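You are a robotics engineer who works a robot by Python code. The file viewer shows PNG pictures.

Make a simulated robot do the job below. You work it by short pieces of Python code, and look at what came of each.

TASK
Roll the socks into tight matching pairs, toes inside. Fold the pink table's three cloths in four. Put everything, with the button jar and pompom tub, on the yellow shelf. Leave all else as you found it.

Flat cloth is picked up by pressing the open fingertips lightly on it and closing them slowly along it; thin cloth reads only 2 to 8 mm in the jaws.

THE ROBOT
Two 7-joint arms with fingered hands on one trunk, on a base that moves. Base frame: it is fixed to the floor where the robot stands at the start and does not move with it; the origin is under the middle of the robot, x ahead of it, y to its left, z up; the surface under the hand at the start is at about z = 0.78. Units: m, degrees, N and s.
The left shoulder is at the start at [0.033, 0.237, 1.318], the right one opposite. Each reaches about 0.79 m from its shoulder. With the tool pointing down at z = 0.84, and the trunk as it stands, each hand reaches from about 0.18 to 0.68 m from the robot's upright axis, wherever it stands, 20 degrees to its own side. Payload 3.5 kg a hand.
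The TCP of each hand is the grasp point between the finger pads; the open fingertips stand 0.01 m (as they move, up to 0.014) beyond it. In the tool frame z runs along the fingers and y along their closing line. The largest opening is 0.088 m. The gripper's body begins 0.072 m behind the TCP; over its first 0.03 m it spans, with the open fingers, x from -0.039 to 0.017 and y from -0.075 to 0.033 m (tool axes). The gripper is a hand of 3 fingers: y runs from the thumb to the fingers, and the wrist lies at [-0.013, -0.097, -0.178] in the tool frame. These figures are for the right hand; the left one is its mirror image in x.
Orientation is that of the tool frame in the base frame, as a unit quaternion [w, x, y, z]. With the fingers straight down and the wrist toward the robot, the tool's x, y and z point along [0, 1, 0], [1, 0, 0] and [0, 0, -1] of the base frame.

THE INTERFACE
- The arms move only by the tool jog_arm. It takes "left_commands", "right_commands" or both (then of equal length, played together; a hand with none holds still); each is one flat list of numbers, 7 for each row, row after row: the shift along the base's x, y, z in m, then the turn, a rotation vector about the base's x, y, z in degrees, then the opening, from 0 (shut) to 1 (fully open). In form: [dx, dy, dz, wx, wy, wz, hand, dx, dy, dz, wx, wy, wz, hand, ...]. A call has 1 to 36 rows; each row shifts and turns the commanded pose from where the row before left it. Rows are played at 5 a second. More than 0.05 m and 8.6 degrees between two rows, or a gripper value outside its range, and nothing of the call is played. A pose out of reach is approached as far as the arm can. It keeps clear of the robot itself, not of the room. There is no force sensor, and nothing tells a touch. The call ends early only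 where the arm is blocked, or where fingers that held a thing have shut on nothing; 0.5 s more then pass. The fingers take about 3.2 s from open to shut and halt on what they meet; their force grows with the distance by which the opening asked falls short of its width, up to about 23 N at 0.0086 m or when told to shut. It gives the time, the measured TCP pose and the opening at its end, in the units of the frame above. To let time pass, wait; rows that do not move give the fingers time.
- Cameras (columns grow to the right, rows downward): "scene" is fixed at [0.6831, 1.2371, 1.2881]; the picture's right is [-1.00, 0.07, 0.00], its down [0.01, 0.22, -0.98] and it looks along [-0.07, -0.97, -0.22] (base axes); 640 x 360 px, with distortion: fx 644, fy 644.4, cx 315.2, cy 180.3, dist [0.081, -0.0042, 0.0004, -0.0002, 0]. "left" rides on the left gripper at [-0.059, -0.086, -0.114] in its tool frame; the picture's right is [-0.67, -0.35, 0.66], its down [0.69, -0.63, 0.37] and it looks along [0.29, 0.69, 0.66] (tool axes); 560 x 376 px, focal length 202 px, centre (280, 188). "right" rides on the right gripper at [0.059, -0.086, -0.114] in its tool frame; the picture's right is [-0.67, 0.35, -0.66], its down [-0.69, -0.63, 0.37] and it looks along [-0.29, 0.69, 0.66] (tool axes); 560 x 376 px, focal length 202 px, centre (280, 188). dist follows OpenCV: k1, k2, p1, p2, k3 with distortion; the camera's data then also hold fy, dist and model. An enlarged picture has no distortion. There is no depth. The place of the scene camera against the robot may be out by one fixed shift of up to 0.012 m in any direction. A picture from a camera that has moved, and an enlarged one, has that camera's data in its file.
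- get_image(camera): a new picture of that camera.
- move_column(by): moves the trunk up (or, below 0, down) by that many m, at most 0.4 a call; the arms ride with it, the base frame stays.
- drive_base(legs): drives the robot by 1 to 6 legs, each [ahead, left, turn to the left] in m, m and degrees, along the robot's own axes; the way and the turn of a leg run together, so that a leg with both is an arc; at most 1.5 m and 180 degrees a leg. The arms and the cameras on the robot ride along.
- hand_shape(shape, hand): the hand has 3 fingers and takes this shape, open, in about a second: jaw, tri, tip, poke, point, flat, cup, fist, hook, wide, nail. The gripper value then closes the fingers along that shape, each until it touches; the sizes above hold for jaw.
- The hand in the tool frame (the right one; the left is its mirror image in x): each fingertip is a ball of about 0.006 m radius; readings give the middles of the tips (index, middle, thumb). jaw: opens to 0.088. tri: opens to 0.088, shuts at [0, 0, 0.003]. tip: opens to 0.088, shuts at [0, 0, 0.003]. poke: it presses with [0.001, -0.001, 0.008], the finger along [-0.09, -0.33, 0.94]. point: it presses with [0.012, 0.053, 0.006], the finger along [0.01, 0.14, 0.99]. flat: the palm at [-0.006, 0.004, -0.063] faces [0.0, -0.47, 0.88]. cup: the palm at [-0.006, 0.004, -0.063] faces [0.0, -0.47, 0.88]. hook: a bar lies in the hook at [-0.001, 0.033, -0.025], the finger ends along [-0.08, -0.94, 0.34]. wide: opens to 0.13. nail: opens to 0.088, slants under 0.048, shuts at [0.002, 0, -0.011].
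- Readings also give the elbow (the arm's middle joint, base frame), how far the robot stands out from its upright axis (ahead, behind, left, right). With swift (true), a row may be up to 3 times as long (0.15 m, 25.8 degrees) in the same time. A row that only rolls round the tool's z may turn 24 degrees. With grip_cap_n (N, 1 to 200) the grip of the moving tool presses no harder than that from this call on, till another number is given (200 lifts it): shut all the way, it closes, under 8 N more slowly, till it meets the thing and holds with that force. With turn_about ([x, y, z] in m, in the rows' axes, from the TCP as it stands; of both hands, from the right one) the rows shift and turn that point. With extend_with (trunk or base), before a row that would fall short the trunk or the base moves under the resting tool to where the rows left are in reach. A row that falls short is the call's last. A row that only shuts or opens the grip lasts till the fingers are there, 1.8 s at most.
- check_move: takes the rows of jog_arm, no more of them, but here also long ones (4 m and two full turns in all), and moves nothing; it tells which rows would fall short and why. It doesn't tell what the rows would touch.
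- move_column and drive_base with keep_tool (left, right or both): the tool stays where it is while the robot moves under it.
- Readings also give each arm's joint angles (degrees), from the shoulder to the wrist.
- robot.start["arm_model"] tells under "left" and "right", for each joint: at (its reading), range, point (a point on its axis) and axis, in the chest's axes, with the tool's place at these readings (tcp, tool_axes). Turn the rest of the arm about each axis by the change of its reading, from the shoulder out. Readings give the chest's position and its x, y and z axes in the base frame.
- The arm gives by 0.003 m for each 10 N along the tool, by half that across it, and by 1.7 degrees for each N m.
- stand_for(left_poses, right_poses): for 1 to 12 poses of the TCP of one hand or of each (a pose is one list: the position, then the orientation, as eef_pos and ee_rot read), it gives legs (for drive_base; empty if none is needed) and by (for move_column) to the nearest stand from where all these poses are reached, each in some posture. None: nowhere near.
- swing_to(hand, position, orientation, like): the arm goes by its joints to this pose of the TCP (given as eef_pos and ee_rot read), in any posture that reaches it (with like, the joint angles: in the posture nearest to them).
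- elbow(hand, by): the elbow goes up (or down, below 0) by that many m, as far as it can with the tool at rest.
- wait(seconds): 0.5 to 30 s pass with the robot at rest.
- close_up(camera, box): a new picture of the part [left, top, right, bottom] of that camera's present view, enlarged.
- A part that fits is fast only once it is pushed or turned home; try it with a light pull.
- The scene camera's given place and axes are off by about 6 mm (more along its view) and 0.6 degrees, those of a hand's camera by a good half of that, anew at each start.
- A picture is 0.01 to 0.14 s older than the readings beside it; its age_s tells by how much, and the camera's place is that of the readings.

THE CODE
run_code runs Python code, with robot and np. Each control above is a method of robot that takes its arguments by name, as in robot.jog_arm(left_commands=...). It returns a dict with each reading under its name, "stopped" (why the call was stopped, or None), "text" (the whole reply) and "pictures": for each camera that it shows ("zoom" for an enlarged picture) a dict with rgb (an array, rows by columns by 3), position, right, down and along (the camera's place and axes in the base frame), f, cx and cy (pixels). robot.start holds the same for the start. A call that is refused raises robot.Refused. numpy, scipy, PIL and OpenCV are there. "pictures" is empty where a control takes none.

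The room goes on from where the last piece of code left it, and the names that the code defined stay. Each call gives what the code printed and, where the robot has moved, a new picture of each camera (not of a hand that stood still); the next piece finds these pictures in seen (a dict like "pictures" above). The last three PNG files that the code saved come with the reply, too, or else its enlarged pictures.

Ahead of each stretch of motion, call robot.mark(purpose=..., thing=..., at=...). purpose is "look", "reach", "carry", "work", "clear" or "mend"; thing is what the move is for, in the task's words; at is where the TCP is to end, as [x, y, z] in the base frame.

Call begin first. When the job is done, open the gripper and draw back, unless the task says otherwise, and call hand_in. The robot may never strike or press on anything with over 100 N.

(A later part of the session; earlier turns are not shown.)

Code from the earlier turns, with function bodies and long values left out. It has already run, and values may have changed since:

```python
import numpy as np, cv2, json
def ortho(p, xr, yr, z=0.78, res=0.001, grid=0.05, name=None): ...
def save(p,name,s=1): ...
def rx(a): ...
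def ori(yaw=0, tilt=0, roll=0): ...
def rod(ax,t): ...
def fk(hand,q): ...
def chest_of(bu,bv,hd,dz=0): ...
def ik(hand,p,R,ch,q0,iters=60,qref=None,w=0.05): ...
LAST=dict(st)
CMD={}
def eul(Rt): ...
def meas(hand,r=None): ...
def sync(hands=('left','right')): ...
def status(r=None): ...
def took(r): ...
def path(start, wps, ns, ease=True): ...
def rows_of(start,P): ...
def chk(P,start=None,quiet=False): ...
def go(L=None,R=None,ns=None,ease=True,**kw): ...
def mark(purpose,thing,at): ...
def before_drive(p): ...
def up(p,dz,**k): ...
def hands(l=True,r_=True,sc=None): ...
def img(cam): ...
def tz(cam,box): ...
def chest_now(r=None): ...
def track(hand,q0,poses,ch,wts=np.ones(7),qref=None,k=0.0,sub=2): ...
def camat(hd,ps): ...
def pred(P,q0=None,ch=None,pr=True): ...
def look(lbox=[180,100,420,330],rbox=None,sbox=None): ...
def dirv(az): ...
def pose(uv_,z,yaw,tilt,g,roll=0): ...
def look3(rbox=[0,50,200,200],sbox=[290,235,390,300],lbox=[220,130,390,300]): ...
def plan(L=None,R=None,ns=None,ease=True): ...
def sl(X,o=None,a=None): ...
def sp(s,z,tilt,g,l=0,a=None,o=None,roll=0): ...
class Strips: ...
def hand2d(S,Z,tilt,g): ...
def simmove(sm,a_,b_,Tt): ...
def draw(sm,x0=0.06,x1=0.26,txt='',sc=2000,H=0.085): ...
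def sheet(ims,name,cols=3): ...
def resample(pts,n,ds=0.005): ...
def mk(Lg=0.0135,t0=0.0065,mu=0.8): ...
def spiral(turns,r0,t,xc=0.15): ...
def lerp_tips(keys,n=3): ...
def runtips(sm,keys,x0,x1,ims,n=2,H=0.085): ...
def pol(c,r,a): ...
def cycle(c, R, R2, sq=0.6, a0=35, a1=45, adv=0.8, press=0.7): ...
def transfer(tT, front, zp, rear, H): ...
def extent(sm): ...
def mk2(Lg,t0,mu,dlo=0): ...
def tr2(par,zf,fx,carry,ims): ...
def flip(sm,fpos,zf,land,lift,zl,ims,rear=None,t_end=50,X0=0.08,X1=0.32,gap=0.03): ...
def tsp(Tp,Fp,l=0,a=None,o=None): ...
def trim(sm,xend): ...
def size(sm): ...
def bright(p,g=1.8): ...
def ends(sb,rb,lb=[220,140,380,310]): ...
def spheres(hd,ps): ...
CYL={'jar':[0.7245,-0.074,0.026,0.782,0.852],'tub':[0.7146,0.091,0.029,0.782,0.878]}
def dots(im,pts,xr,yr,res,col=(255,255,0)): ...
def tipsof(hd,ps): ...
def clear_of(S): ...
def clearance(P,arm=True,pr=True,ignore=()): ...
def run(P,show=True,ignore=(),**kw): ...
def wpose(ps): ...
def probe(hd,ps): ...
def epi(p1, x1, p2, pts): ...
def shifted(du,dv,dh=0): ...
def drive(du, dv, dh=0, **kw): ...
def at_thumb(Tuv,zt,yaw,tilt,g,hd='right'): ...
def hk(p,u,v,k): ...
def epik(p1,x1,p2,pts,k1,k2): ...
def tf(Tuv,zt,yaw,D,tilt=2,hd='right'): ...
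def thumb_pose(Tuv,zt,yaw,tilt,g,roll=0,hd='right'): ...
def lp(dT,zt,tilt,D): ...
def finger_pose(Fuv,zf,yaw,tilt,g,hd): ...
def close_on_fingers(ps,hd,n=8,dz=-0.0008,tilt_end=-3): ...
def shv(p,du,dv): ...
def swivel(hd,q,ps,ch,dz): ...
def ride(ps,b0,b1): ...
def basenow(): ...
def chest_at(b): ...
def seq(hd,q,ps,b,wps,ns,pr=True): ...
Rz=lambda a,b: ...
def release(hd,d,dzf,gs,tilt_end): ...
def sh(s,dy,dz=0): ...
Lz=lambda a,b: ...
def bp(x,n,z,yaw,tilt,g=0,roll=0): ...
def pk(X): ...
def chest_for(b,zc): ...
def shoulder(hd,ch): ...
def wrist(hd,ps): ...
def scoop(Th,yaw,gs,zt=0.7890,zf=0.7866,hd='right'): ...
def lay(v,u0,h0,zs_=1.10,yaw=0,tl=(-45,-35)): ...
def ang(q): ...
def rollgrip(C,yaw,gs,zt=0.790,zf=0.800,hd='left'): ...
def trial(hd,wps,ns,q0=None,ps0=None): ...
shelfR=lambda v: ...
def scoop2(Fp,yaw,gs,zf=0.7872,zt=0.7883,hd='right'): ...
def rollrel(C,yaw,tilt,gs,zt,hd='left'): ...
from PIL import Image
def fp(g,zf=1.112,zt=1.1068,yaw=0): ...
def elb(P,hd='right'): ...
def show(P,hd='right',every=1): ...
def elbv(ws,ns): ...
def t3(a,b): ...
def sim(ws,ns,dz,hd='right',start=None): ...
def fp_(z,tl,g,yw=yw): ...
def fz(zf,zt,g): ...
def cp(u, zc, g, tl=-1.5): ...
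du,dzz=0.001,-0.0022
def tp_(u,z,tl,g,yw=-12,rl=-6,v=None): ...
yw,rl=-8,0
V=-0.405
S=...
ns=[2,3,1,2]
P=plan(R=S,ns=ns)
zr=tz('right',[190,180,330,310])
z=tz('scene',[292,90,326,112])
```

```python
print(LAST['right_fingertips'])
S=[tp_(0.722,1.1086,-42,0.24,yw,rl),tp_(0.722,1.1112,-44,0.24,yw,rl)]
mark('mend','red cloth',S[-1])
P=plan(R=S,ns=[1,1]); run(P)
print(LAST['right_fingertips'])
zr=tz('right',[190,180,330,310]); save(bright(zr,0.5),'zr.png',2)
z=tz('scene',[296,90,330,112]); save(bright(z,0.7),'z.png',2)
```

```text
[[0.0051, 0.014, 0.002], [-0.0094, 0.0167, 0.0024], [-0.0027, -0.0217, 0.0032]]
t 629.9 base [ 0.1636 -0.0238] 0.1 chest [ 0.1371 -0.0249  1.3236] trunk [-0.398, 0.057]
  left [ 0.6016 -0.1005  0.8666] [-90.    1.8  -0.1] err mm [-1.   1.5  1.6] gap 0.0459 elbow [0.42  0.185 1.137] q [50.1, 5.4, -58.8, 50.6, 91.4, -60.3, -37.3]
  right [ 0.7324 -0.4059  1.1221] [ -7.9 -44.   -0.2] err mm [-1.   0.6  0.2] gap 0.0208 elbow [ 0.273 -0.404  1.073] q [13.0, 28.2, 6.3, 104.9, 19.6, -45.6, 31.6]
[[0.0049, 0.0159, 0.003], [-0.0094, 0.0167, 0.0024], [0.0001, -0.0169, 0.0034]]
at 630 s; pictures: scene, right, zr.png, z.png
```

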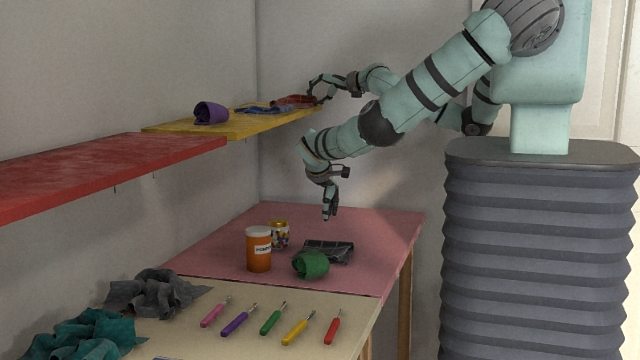

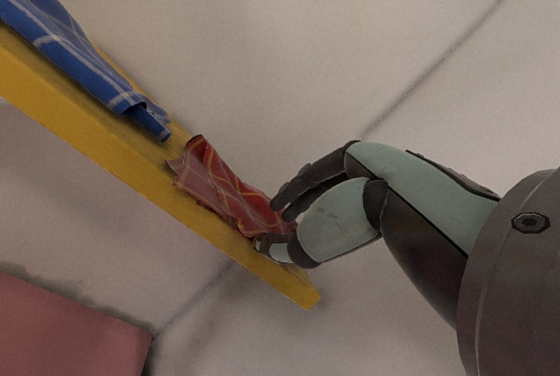

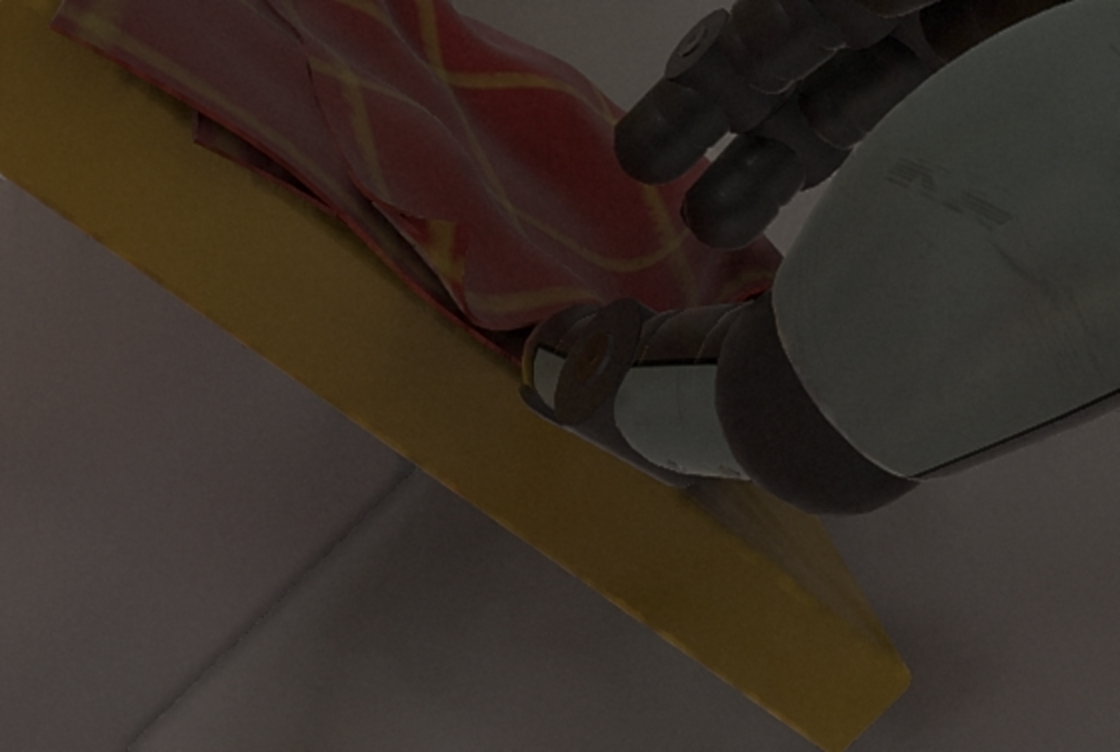

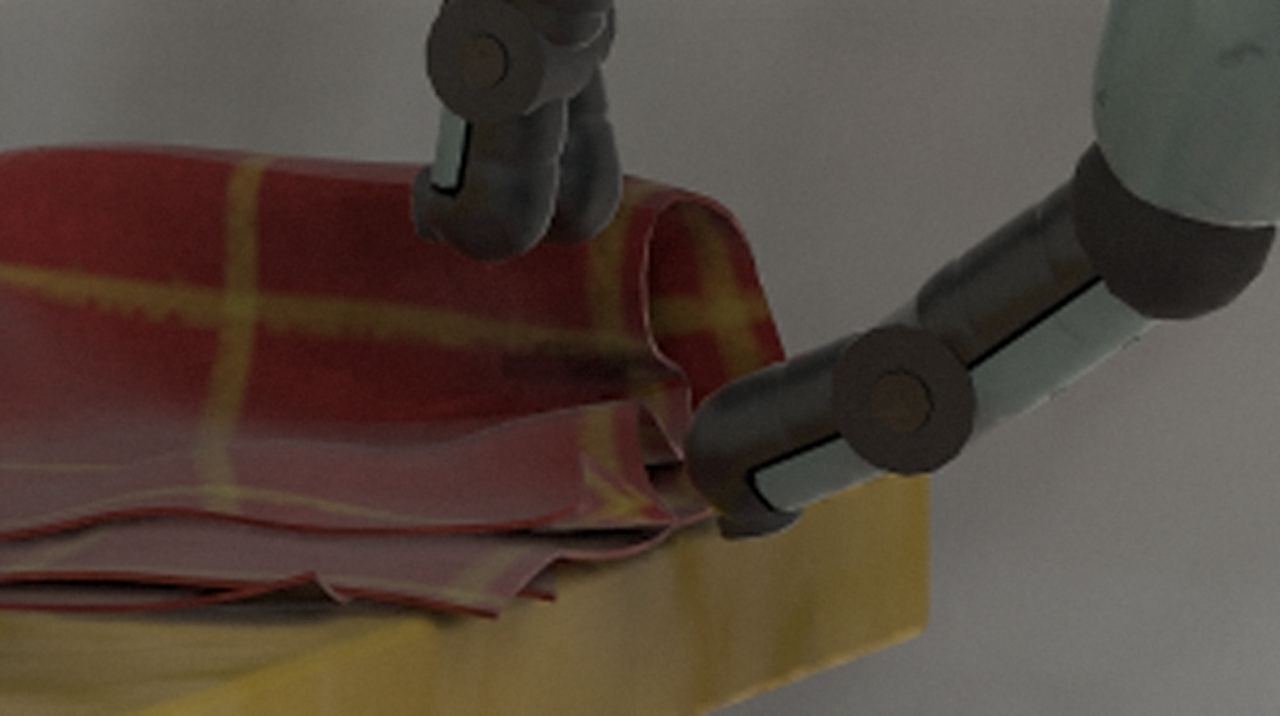

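```python
S=[tp_(0.723,1.1140,-44,0.24,yw,rl),tp_(0.736,1.1138,-44,0.22,yw,rl)]
P=plan(R=S,ns=[1,3]); run(P)
print(LAST['right_fingertips'])
zr=tz('right',[190,180,330,310]); save(bright(zr,0.5),'zr.png',2)
z=tz('scene',[294,90,328,112]); save(bright(z,0.7),'z.png',2)
```

```text
t 631.1 base [ 0.1635 -0.0238] 0.1 chest [ 0.1381 -0.0251  1.3236] trunk [-0.398, 0.057]
  left [ 0.6023 -0.1011  0.8664] [-90.    1.8  -0.1] err mm [-0.3  0.8  1.4] gap 0.0459 elbow [0.42  0.185 1.137] q [50.2, 5.3, -58.7, 50.5, 91.4, -60.3, -37.3]
  right [ 0.7469 -0.4062  1.1236] [ -7.9 -43.9  -0.1] err mm [ 0.1  0.2 -0.3] gap 0.0194 elbow [ 0.286 -0.403  1.078] q [15.5, 28.2, 5.8, 102.0, 19.4, -45.0, 31.3]
[[0.0054, 0.0147, 0.0032], [-0.0094, 0.0167, 0.0024], [0.0001, -0.0169, 0.0034]]
at 631 s; pictures: scene, right, zr.png, z.png
```

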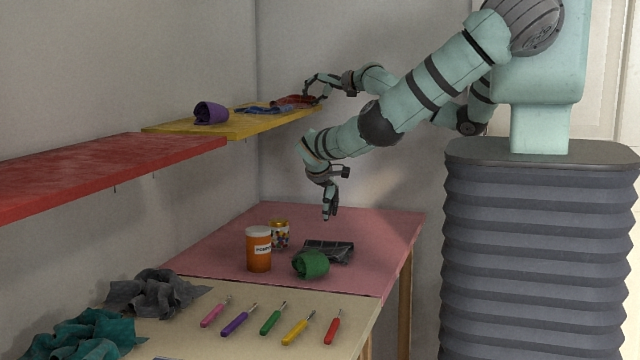

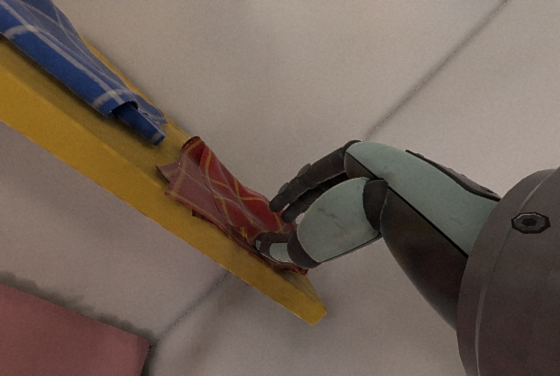

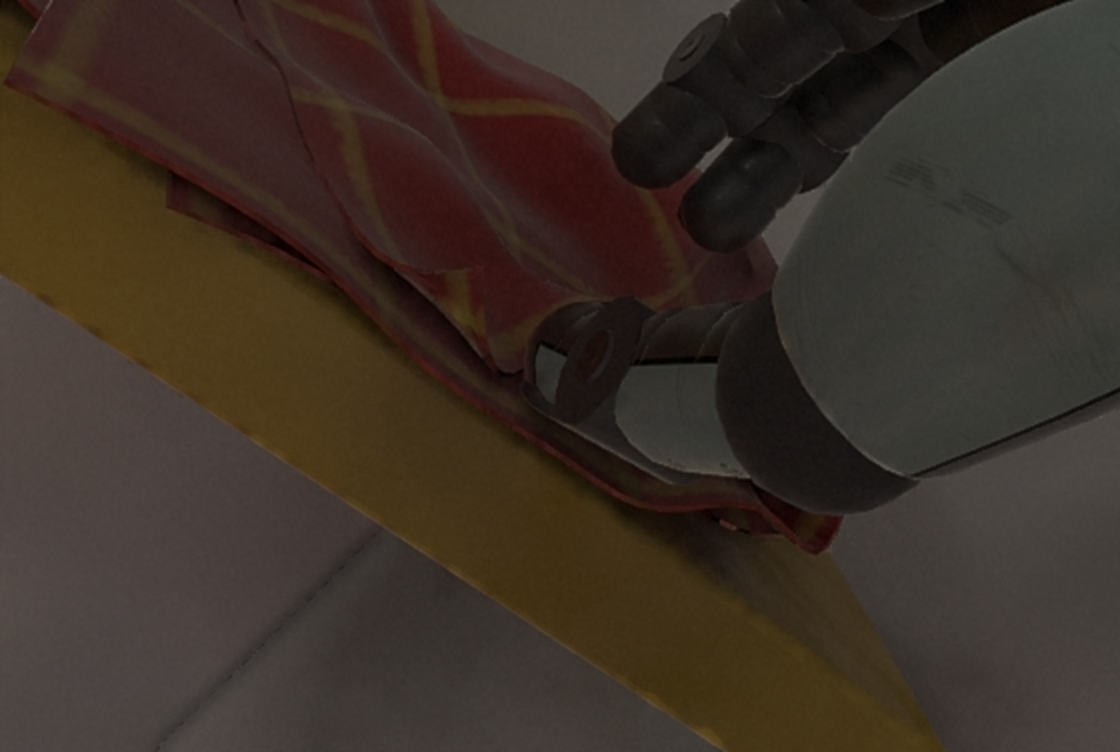

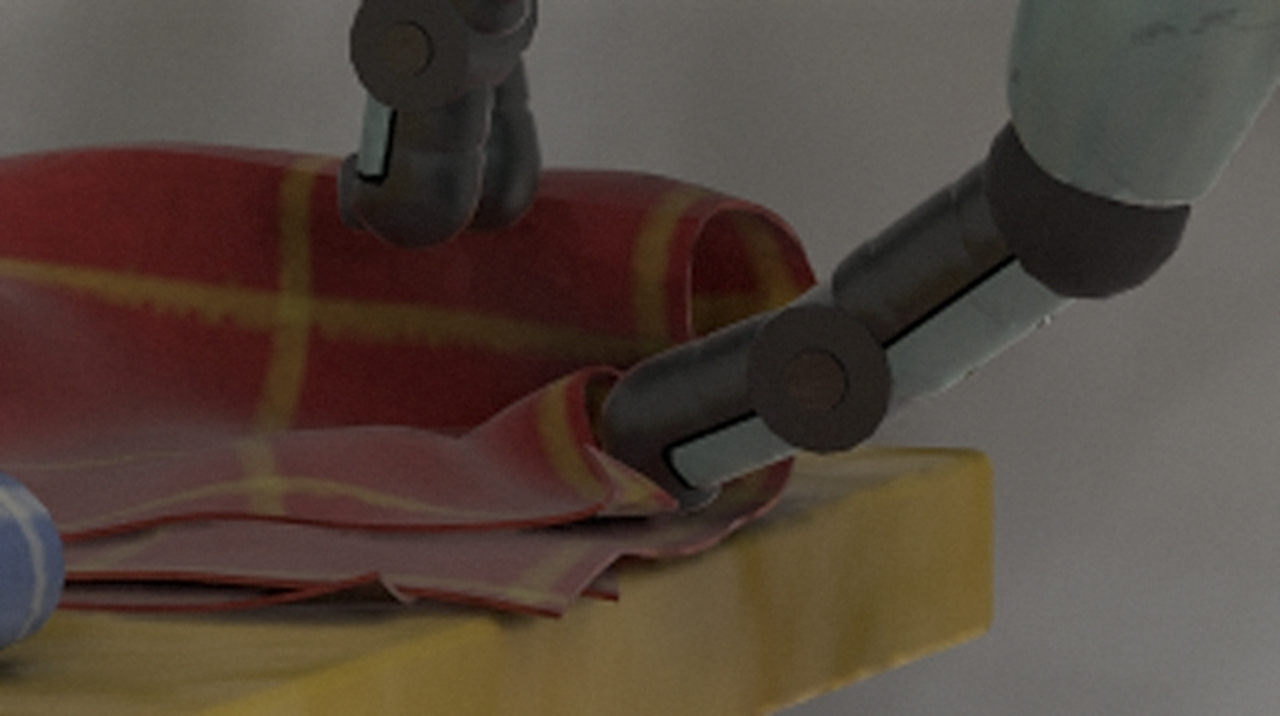

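```python
Fp=np.array([0.766,-0.409]); yw=-6
def fq(zf,zt,g):
    d=0.013+0.086*g
    return finger_pose(Fp,zf,yw,-np.degrees(np.arcsin(np.clip((zf-zt+0.001)/d,-0.6,0.6))),g,'right')
S=[fq(1.122,1.1112,0.22),fq(1.1105,1.1105,0.17),fq(1.1105,1.1105,0.10),fq(1.1115,1.1105,0.04),fq(1.1125,1.1105,0.0)]
for s in S: print(np.round(s,3),np.round(tipsof('right',s),4).tolist())
ns=[3,3,1,1,1,1]; S.append(S[-1]); sim(S,ns,0.0)
P=plan(R=S,ns=ns); clearance(P); run(P)
zr=tz('right',[190,180,330,310]); save(bright(zr,0.5),'zr.png',2)
z=tz('scene',[290,90,324,112]); save(bright(z,0.7),'z.png',2)
```

```text
[  0.751  -0.405   1.119  -6.    -21.696   0.      0.22 ] [[0.7669, -0.4, 1.122], [0.7651, -0.418, 1.122], [0.7369, -0.4039, 1.1113]]
[ 0.753 -0.406  1.113 -6.    -2.075  0.     0.17 ] [[0.7669, -0.4, 1.1105], [0.7651, -0.418, 1.1105], [0.7394, -0.4042, 1.1105]]
[ 0.756 -0.406  1.113 -6.    -2.654  0.     0.1  ] [[0.7669, -0.4, 1.1105], [0.7651, -0.418, 1.1105], [0.7455, -0.4048, 1.1105]]
[ 0.758 -0.406  1.114 -6.    -6.988  0.     0.04 ] [[0.7669, -0.4, 1.1115], [0.7651, -0.418, 1.1115], [0.7508, -0.4054, 1.1106]]
[  0.76   -0.406   1.114  -6.    -13.342   0.      0.   ] [[0.7669, -0.4, 1.1125], [0.7651, -0.418, 1.1125], [0.7544, -0.4058, 1.1107]]
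   [0.751, -0.405, 1.119, -6.0, -21.696, 0.0, 0.22] err 0.0000 elb v -0.427 z 1.108 [23.0, 34.0, 4.0, 98.0, 38.0, -67.0, 34.0] sw 0.428
   [0.753, -0.406, 1.113, -6.0, -2.075, 0.0, 0.17] err 0.0000 elb v -0.428 z 1.154 [36.0, 37.0, 1.0, 85.0, 57.0, -95.0, 40.0] sw 0.472
   [0.756, -0.406, 1.113, -6.0, -2.654, 0.0, 0.1] err 0.0000 elb v -0.426 z 1.163 [39.0, 37.0, 1.0, 82.0, 60.0, -98.0, 41.0] sw 0.482
   [0.758, -0.406, 1.114, -6.0, -6.988, 0.0, 0.04] err 0.0000 elb v -0.426 z 1.163 [39.0, 37.0, 1.0, 81.0, 59.0, -97.0, 40.0] sw 0.484
   [0.76, -0.406, 1.114, -6.0, -13.342, 0.0, 0.0] err 0.0000 elb v -0.427 z 1.155 [37.0, 37.0, 1.0, 84.0, 56.0, -92.0, 39.0] sw 0.475
   [0.76, -0.406, 1.114, -6.0, -13.342, 0.0, 0.0] err 0.0000 elb v -0.429 z 1.142 [33.0, 37.0, 1.0, 88.0, 51.0, -84.0, 37.0] sw 0.462
right clear {'shelf': (0.039, 9), 'wallR': (0.029, 2), 'shelf(f)': (0.004, 5)} elbow end [ 0.36 -0.42  1.14] q [ 33.  37.   1.  88.  51. -84.  37.] ikerr 0.0
t 633.8 base [ 0.1635 -0.0238] 0.1 chest [ 0.1382 -0.0248  1.3237] trunk [-0.398, 0.057]
  left [ 0.6022 -0.1008  0.8665] [-90.    1.8  -0.1] err mm [-0.4  1.1  1.5] gap 0.0459 elbow [0.42  0.185 1.137] q [50.2, 5.4, -58.8, 50.6, 91.3, -60.3, -37.3]
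  right [ 0.7593 -0.4059  1.1145] [ -6.  -13.2  -0.1] err mm [-0.4  0.4  0.5] gap 0.0 elbow [ 0.363 -0.423  1.141] q [32.8, 36.3, 1.8, 88.8, 50.8, -85.1, 37.6]
at 634 s; pictures: scene, right, zr.png, z.png
```

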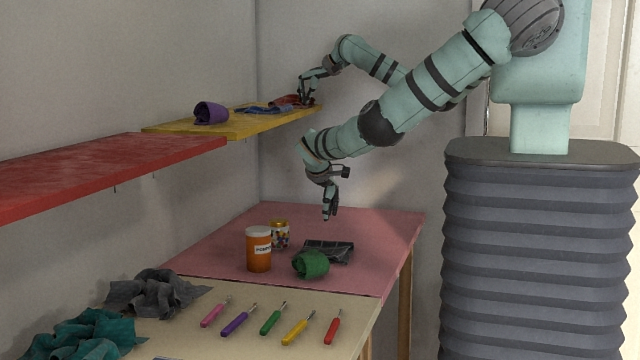

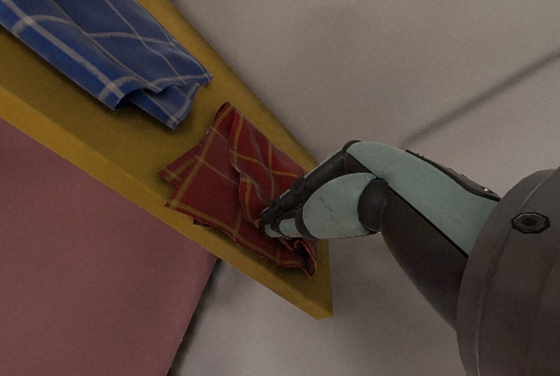

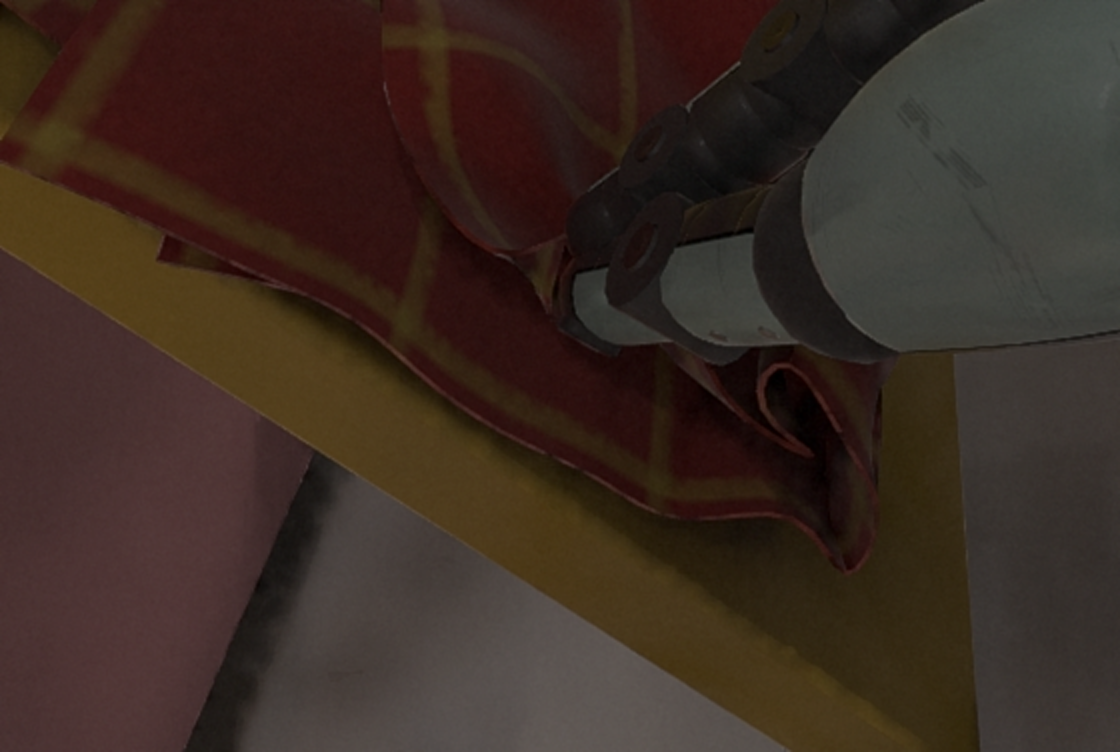

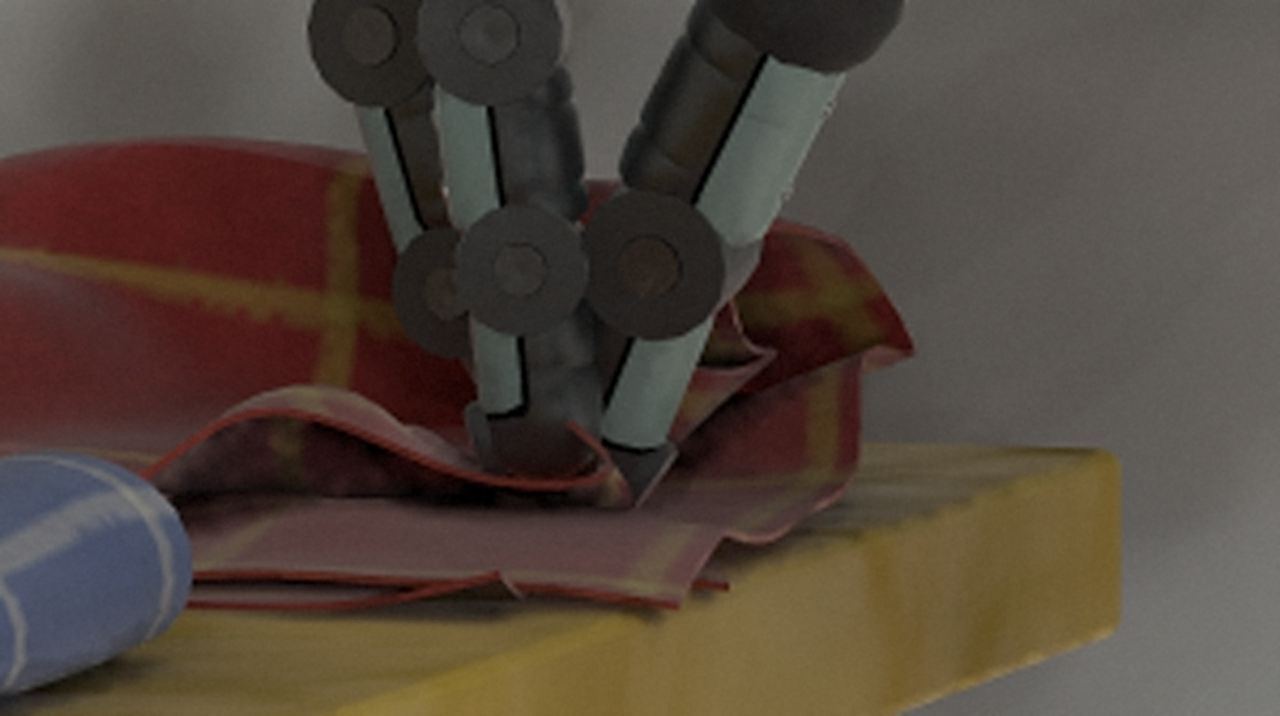

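```python
ws=[pose((0.756,-0.402),1.123,-6,-14,0),pose((0.748,-0.378),1.125,-9,-16,0),pose((0.746,-0.359),1.121,-11,-16,0)]
mark('mend','red cloth',ws[-1])
P=plan(R=ws,ns=[2,3,3]); clearance(P); run(P)
zr=tz('right',[170,130,360,320]); save(bright(zr,0.55),'zr.png',2)
z=tz('scene',[270,84,330,116]); save(bright(z,0.7),'z.png',2)
```

```text
right clear {'blue': (0.043, 7), 'shelf': (0.044, 0), 'wallR': (0.042, 1), 'shelf(f)': (0.009, 0)} elbow end [ 0.36 -0.4   1.12] q [ 31.  31.  -1.  98.  41. -91.  50.] ikerr 0.0
t 636.3 base [ 0.1635 -0.0238] 0.1 chest [ 0.1384 -0.0249  1.3236] trunk [-0.398, 0.057]
  left [ 0.6023 -0.101   0.8664] [-90.    1.8  -0.1] err mm [-0.3  0.9  1.4] gap 0.0459 elbow [0.42  0.185 1.137] q [50.2, 5.3, -58.8, 50.6, 91.3, -60.3, -37.2]
  right [ 0.7459 -0.3588  1.1211] [-10.7 -15.9   0. ] err mm [-0.1  0.2  0.1] gap 0.0 elbow [ 0.361 -0.399  1.12 ] q [31.0, 30.7, -0.8, 98.7, 41.7, -91.8, 50.1]
at 636 s; pictures: scene, right, zr.png, z.png
```

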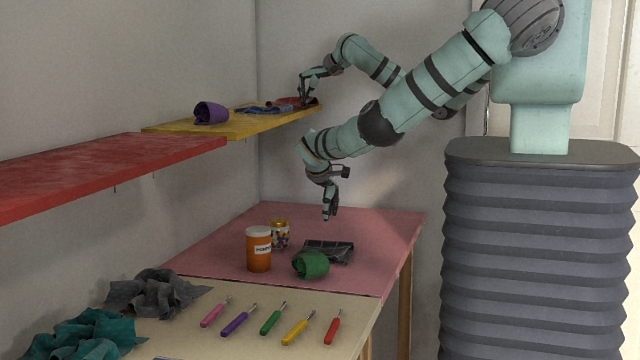

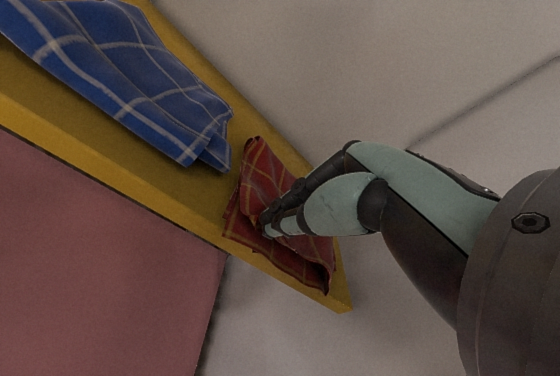

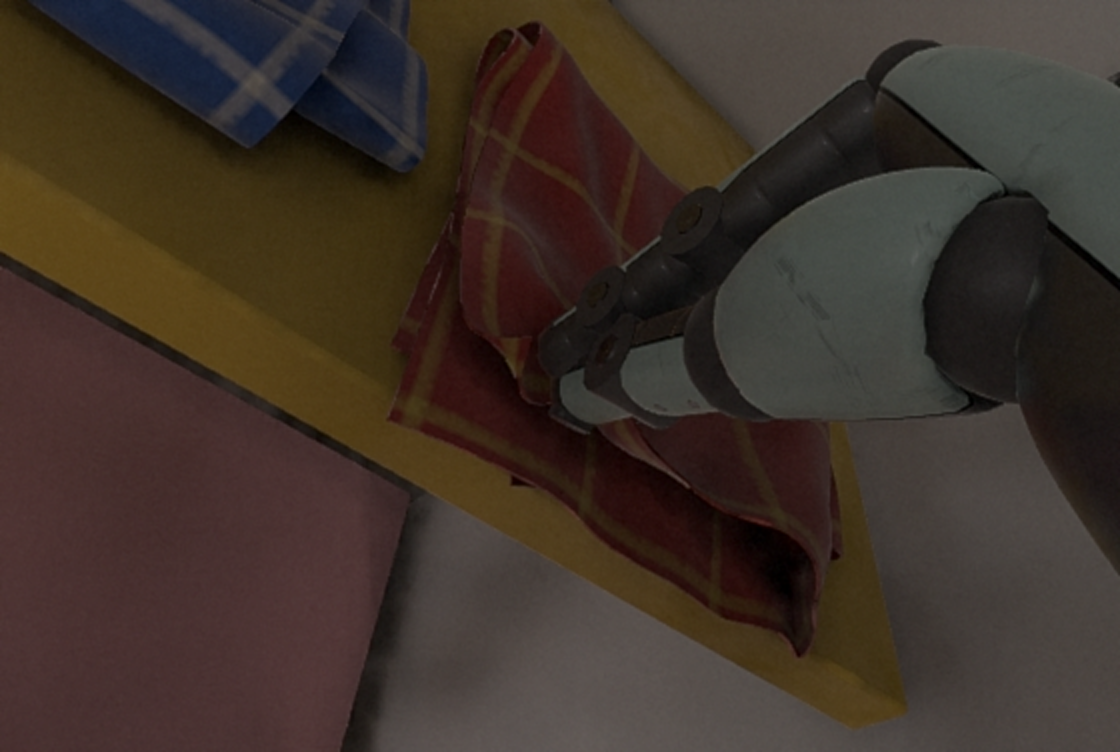

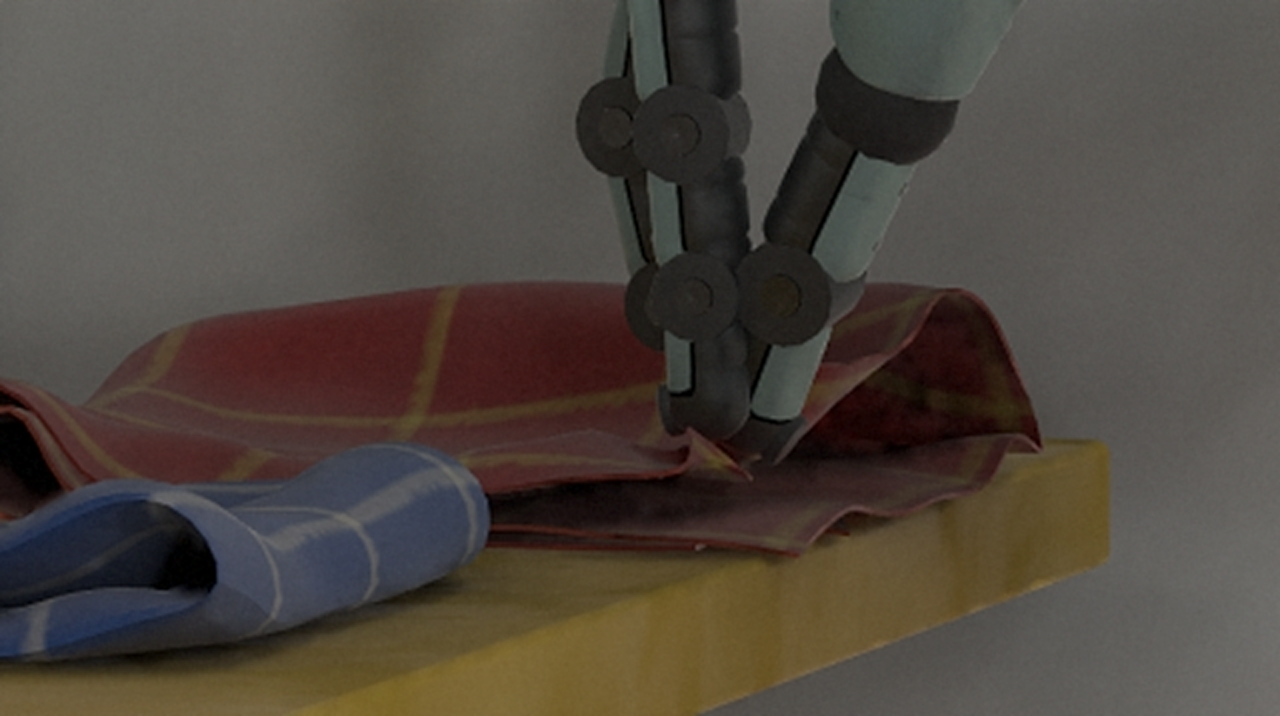

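```python
Fp=np.array([0.749,-0.360]); yw=-11
ws=[pose((0.742,-0.357),1.115,-11,-14,0),finger_pose(Fp,1.113,yw,-5,0.12,'right'),finger_pose(Fp,1.116,yw,-3,0.24,'right'),pose((0.742,-0.362),1.145,-10,-4,0.26),pose((0.778,-0.392),1.172,-6,-4,0.28)]
mark('clear','red cloth',ws[-1])
P=plan(R=ws,ns=[1,1,1,2,3]); clearance(P); run(P)
zr=tz('right',[110,130,370,370]); save(bright(zr,0.7),'zr.png',2)
o=ortho(zr,(0.69,0.91),(-0.50,-0.29),z=1.106,res=0.00028,grid=0.02)
Image.fromarray(np.clip(255*(o/255.)**0.75,0,255).astype(np.uint8)).save('o.png')
z=tz('scene',[262,82,332,122]); save(bright(z,0.8),'z.png',2)
```

```text
right clear {'blue': (0.041, 2), 'shelf(f)': (0.005, 0)} elbow end [ 0.42 -0.4   1.19] q [  48.   34.    3.   77.   58. -104.   41.] ikerr 0.0
t 638.7 base [ 0.1635 -0.0238] 0.1 chest [ 0.1387 -0.025   1.3236] trunk [-0.398, 0.057]
  left [ 0.6022 -0.1009  0.8664] [-90.    1.8  -0.1] err mm [-0.4  1.   1.4] gap 0.0459 elbow [0.42  0.185 1.137] q [50.1, 5.4, -58.8, 50.8, 91.2, -60.3, -37.1]
  right [ 0.7777 -0.3922  1.1721] [-5.9 -3.9 -0. ] err mm [-0.3 -0.2  0.1] gap 0.0227 elbow [ 0.422 -0.398  1.191] q [47.9, 34.2, 3.7, 78.4, 58.6, -105.3, 41.8]
at 639 s; pictures: scene, right, zr.png, o.png, z.png
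```

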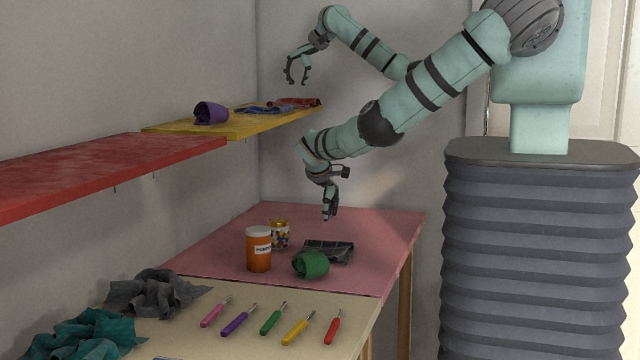

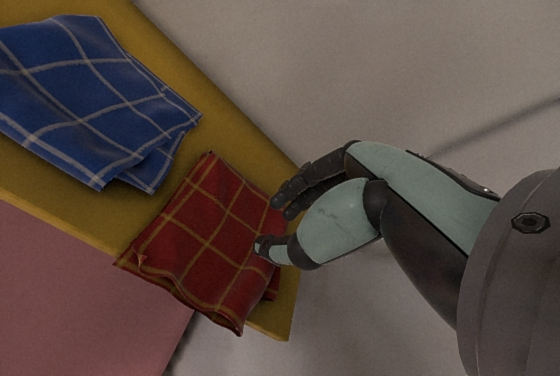

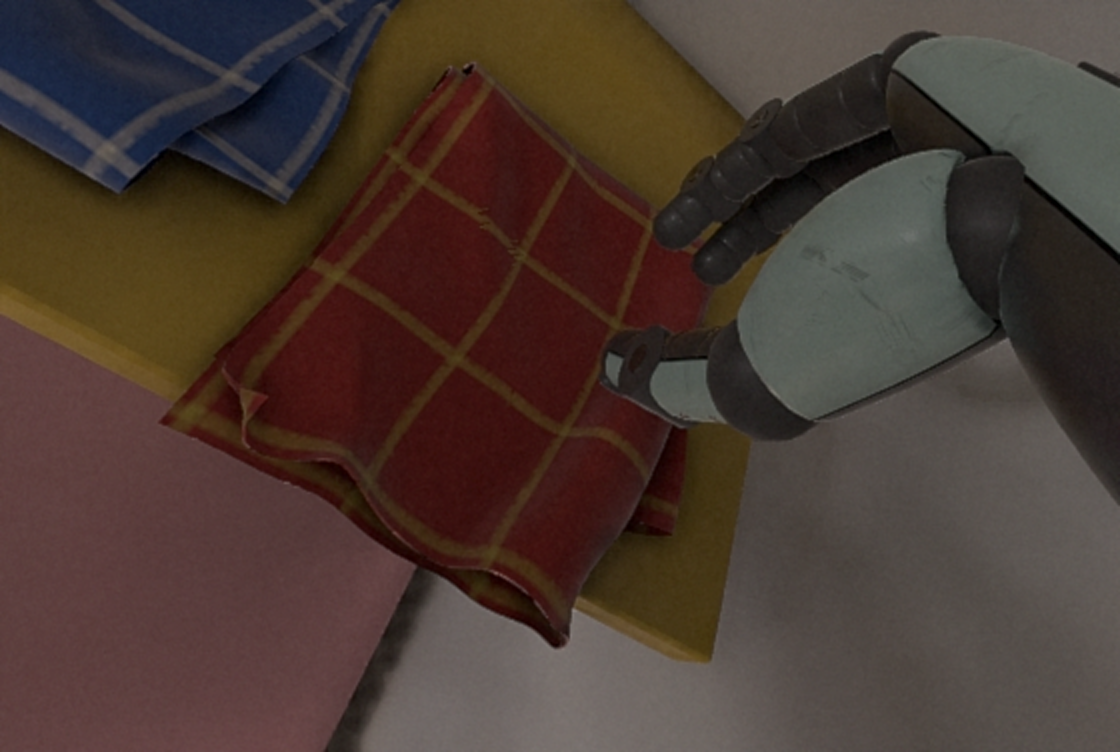

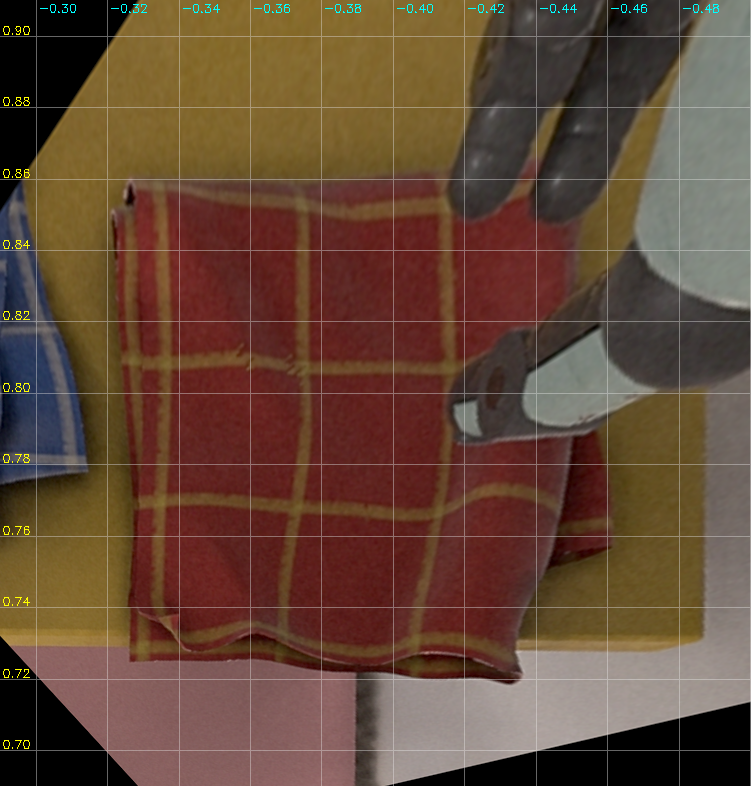

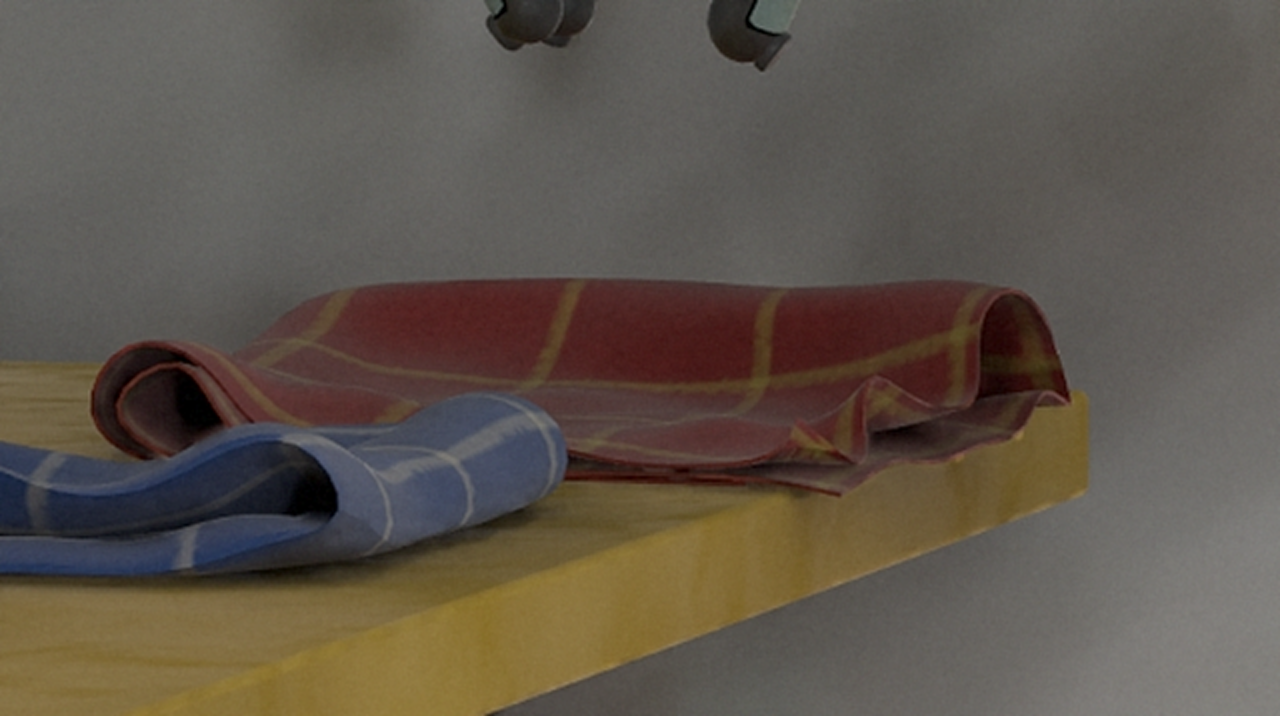

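```python
def pp(u,v,zc,g=0.62,yw=-7): return pose((u,v),zc+0.0025,yw,-0.6,g)
ws=[pp(0.792,-0.419,1.145),pp(0.792,-0.419,1.118),pp(0.792,-0.420,1.1075),pp(0.792,-0.420,1.1075),pp(0.826,-0.424,1.1078),pp(0.826,-0.424,1.125),pose((0.80,-0.395),1.18,-6,-6,0.4)]
print(np.round(tipsof('right',ws[2]),4))
ns=[3,2,1,1,4,1,3]; sim(ws,ns,0.0)
mark('work','red cloth',ws[4])
P=plan(R=ws,ns=ns); clearance(P); run(P)
zr=tz('right',[110,110,370,350]); save(bright(zr,0.7),'zr.png',2)
o=ortho(zr,(0.71,0.93),(-0.50,-0.29),z=1.106,res=0.00028,grid=0.02)
Image.fromarray(np.clip(255*(o/255.)**0.75,0,255).astype(np.uint8)).save('o.png')
z=tz('scene',[252,82,322,122]); save(bright(z,0.8),'z.png',2)
```

```text
[[ 0.8259 -0.4171  1.1073]
 [ 0.8237 -0.435   1.1073]
 [ 0.759  -0.4159  1.1077]]
   [0.792, -0.419, 1.148, -7.0, -0.6, 0.0, 0.62] err 0.0000 elb v -0.416 z 1.205 [51.0, 35.0, 3.0, 66.0, 57.0, -99.0, 35.0] sw 0.524
   [0.792, -0.419, 1.12, -7.0, -0.6, 0.0, 0.62] err 0.0000 elb v -0.415 z 1.193 [48.0, 35.0, 2.0, 66.0, 55.0, -94.0, 33.0] sw 0.525
   [0.792, -0.42, 1.11, -7.0, -0.6, 0.0, 0.62] err 0.0000 elb v -0.416 z 1.189 [48.0, 34.0, 2.0, 65.0, 54.0, -92.0, 33.0] sw 0.526
   [0.792, -0.42, 1.11, -7.0, -0.6, 0.0, 0.62] err 0.0000 elb v -0.416 z 1.189 [48.0, 34.0, 2.0, 65.0, 54.0, -92.0, 33.0] sw 0.526
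   [0.826, -0.424, 1.11, -7.0, -0.6, 0.0, 0.62] err 0.0000 elb v -0.407 z 1.224 [56.0, 34.0, -0.0, 49.0, 51.0, -83.0, 25.0] sw 0.558
   [0.826, -0.424, 1.128, -7.0, -0.6, 0.0, 0.62] err 0.0000 elb v -0.407 z 1.231 [57.0, 35.0, 0.0, 50.0, 52.0, -86.0, 26.0] sw 0.557
   [0.8, -0.395, 1.18, -6.0, -6.0, 0.0, 0.4] err 0.0000 elb v -0.404 z 1.204 [51.0, 34.0, 3.0, 72.0, 55.0, -99.0, 38.0] sw 0.509
right clear {'shelf': (0.04, 5), 'wallR': (0.036, 10), 'shelf(f)': (0.001, 9)} elbow end [ 0.43 -0.39  1.21] q [ 51.  34.   3.  72.  55. -98.  37.] ikerr 0.0
t 642.2 base [ 0.1635 -0.0238] 0.1 chest [ 0.1387 -0.0251  1.3236] trunk [-0.398, 0.057]
  left [ 0.6023 -0.1011  0.8664] [-90.    1.8  -0.1] err mm [-0.3  0.8  1.4] gap 0.0459 elbow [0.42  0.185 1.137] q [50.1, 5.4, -58.8, 50.7, 91.3, -60.3, -37.2]
  right [ 0.7995 -0.3951  1.1798] [-5.9 -6.   0.1] err mm [-0.5 -0.1 -0.2] gap 0.0367 elbow [ 0.432 -0.393  1.204] q [51.0, 34.2, 3.0, 72.8, 55.5, -99.4, 37.9]
at 642 s; pictures: scene, right, zr.png, o.png, z.png
```

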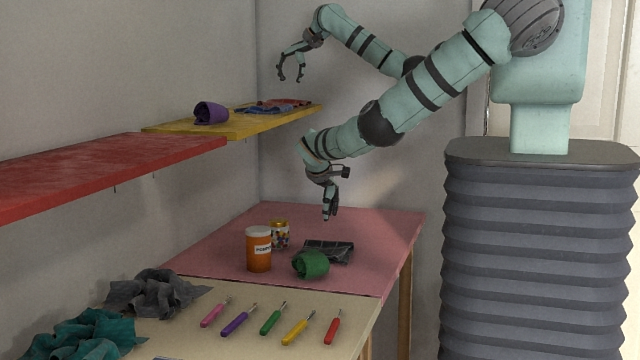

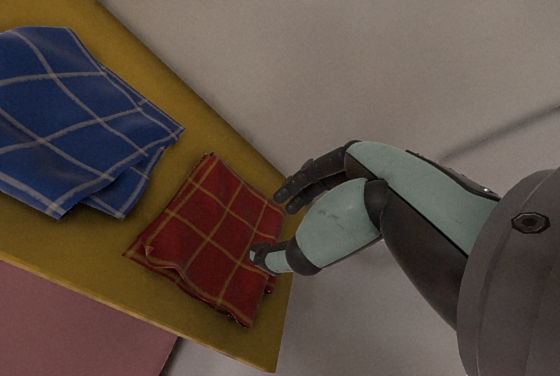

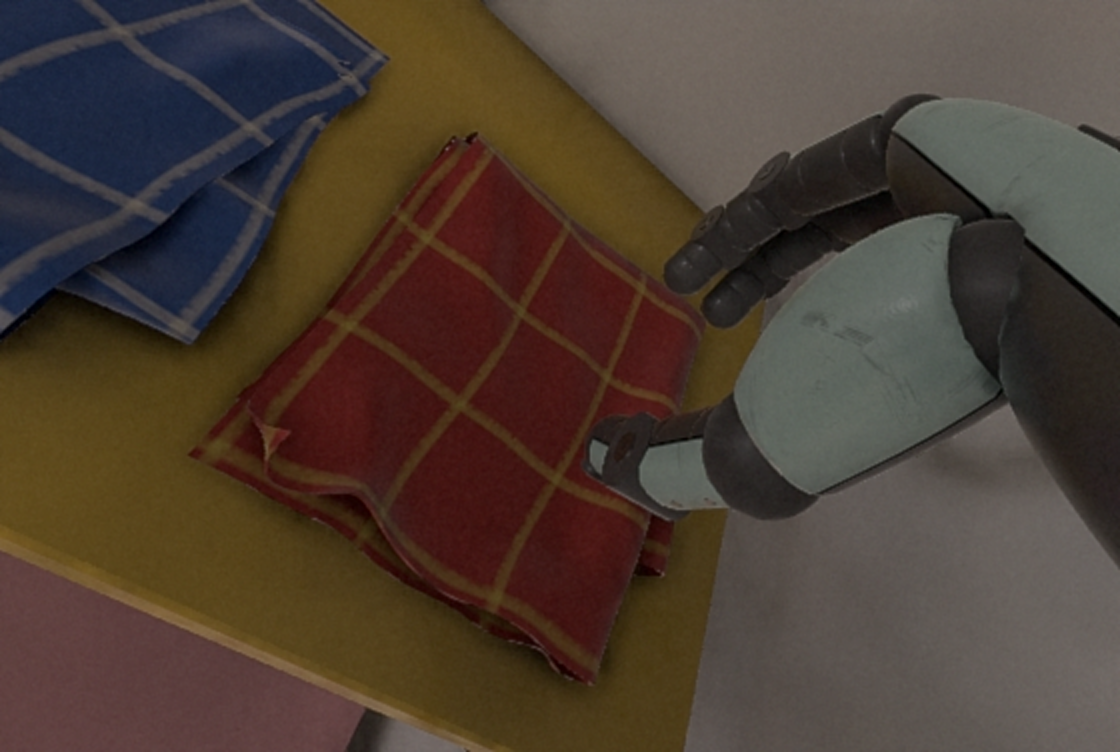

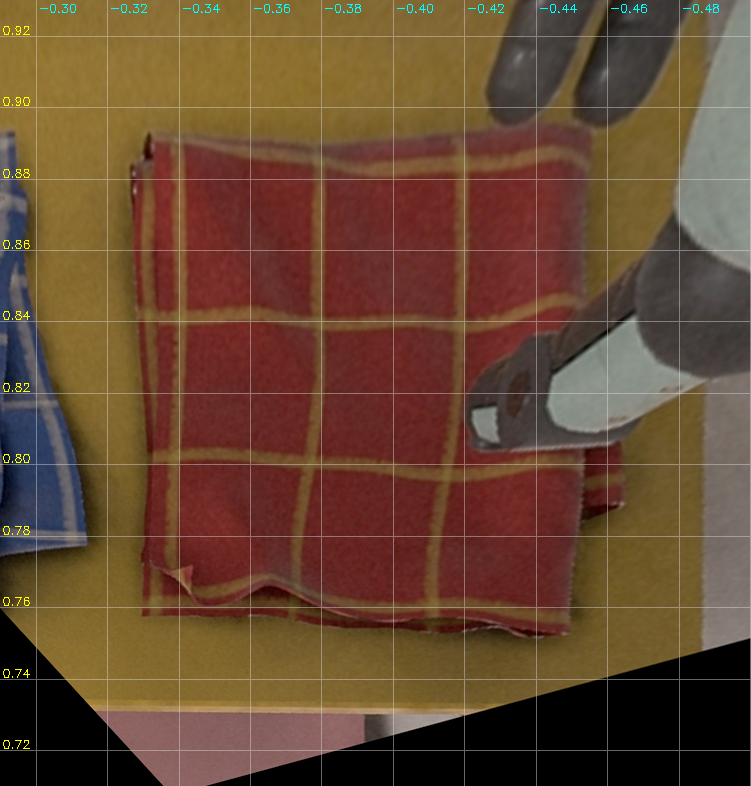

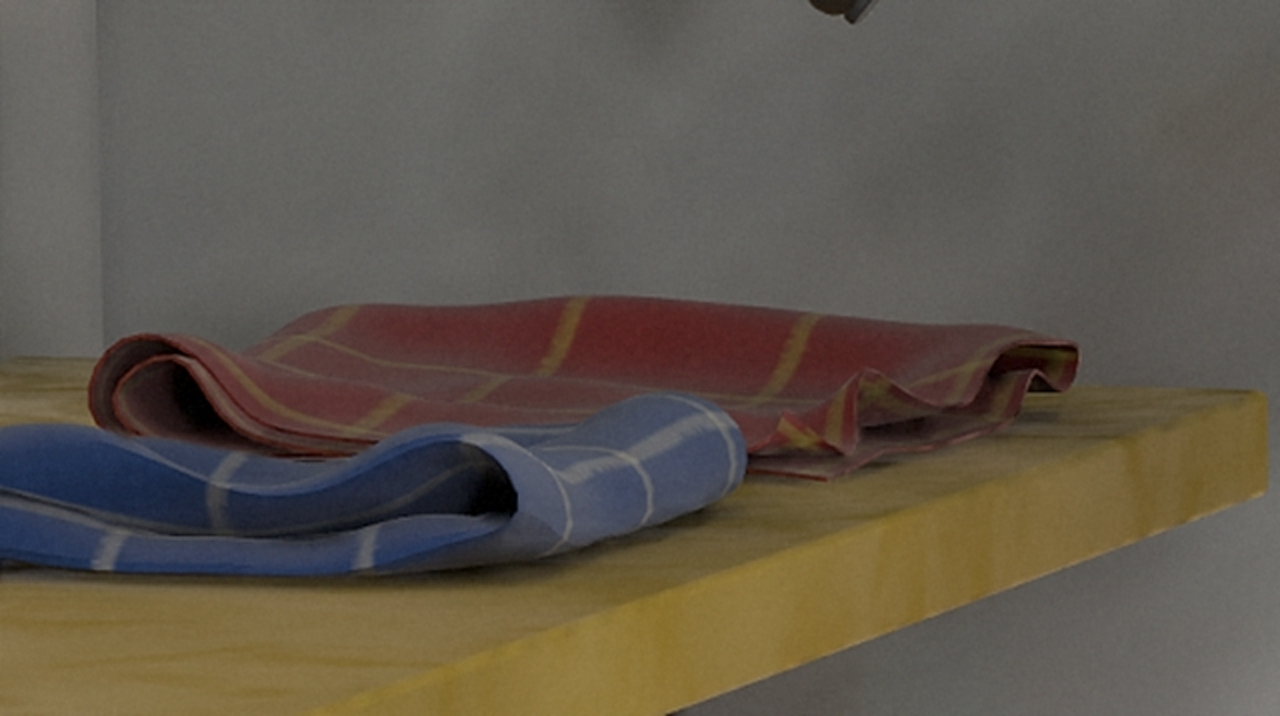

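```python
CYL['red']=[0.822,-0.395,0.085,1.1,1.125]
mark('reach','black cloth',pose((0.603,-0.102),0.79,-90,2,0.52))
r=robot.move_column(by=-0.115,keep_tool='both'); LAST.update(r); print(r['stopped'])
g_={k:CMD[k][6] for k in CMD}; sync(); status(); print(CMD)
pl=img('left')
zl=tz('left',[290,160,560,376]); save(bright(zl,0.6),'zl.png',2)
o=ortho(pl,(0.50,0.72),(-0.16,0.06),z=0.79,res=0.0003,grid=0.02)
Image.fromarray(np.clip(255*(o/255.)**0.6,0,255).astype(np.uint8)).save('o.png')
z=tz('scene',[290,225,370,275]); save(bright(z,0.6),'z.png',2)
```

```text
None
t 644.6 base [ 0.1635 -0.0238] 0.1 chest [ 0.1599 -0.0248  1.2076] trunk [-0.283, 0.172]
  left [ 0.6018 -0.1012  0.8674] [-90.    1.8  -0.1] err mm [0. 0. 0.] gap 0.0459 elbow [0.468 0.24  1.052] q [59.2, 18.4, -58.7, 80.7, 91.8, -72.3, -9.0]
  right [ 0.7996 -0.3949  1.1811] [-5.9 -6.   0.1] err mm [0. 0. 0.] gap 0.0359 elbow [ 0.48  -0.392  1.145] q [66.2, 38.3, 7.3, 74.9, 66.4, -121.2, 47.5]
{'left': array([  0.6018,  -0.1012,   0.8674, -89.9832,   1.8457,  -0.0973,
         0.52  ]), 'right': array([ 0.7996, -0.3949,  1.1811, -5.8869, -5.977 ,  0.059 ,  0.4   ])}
at 645 s; pictures: scene, zl.png, o.png, z.png
```

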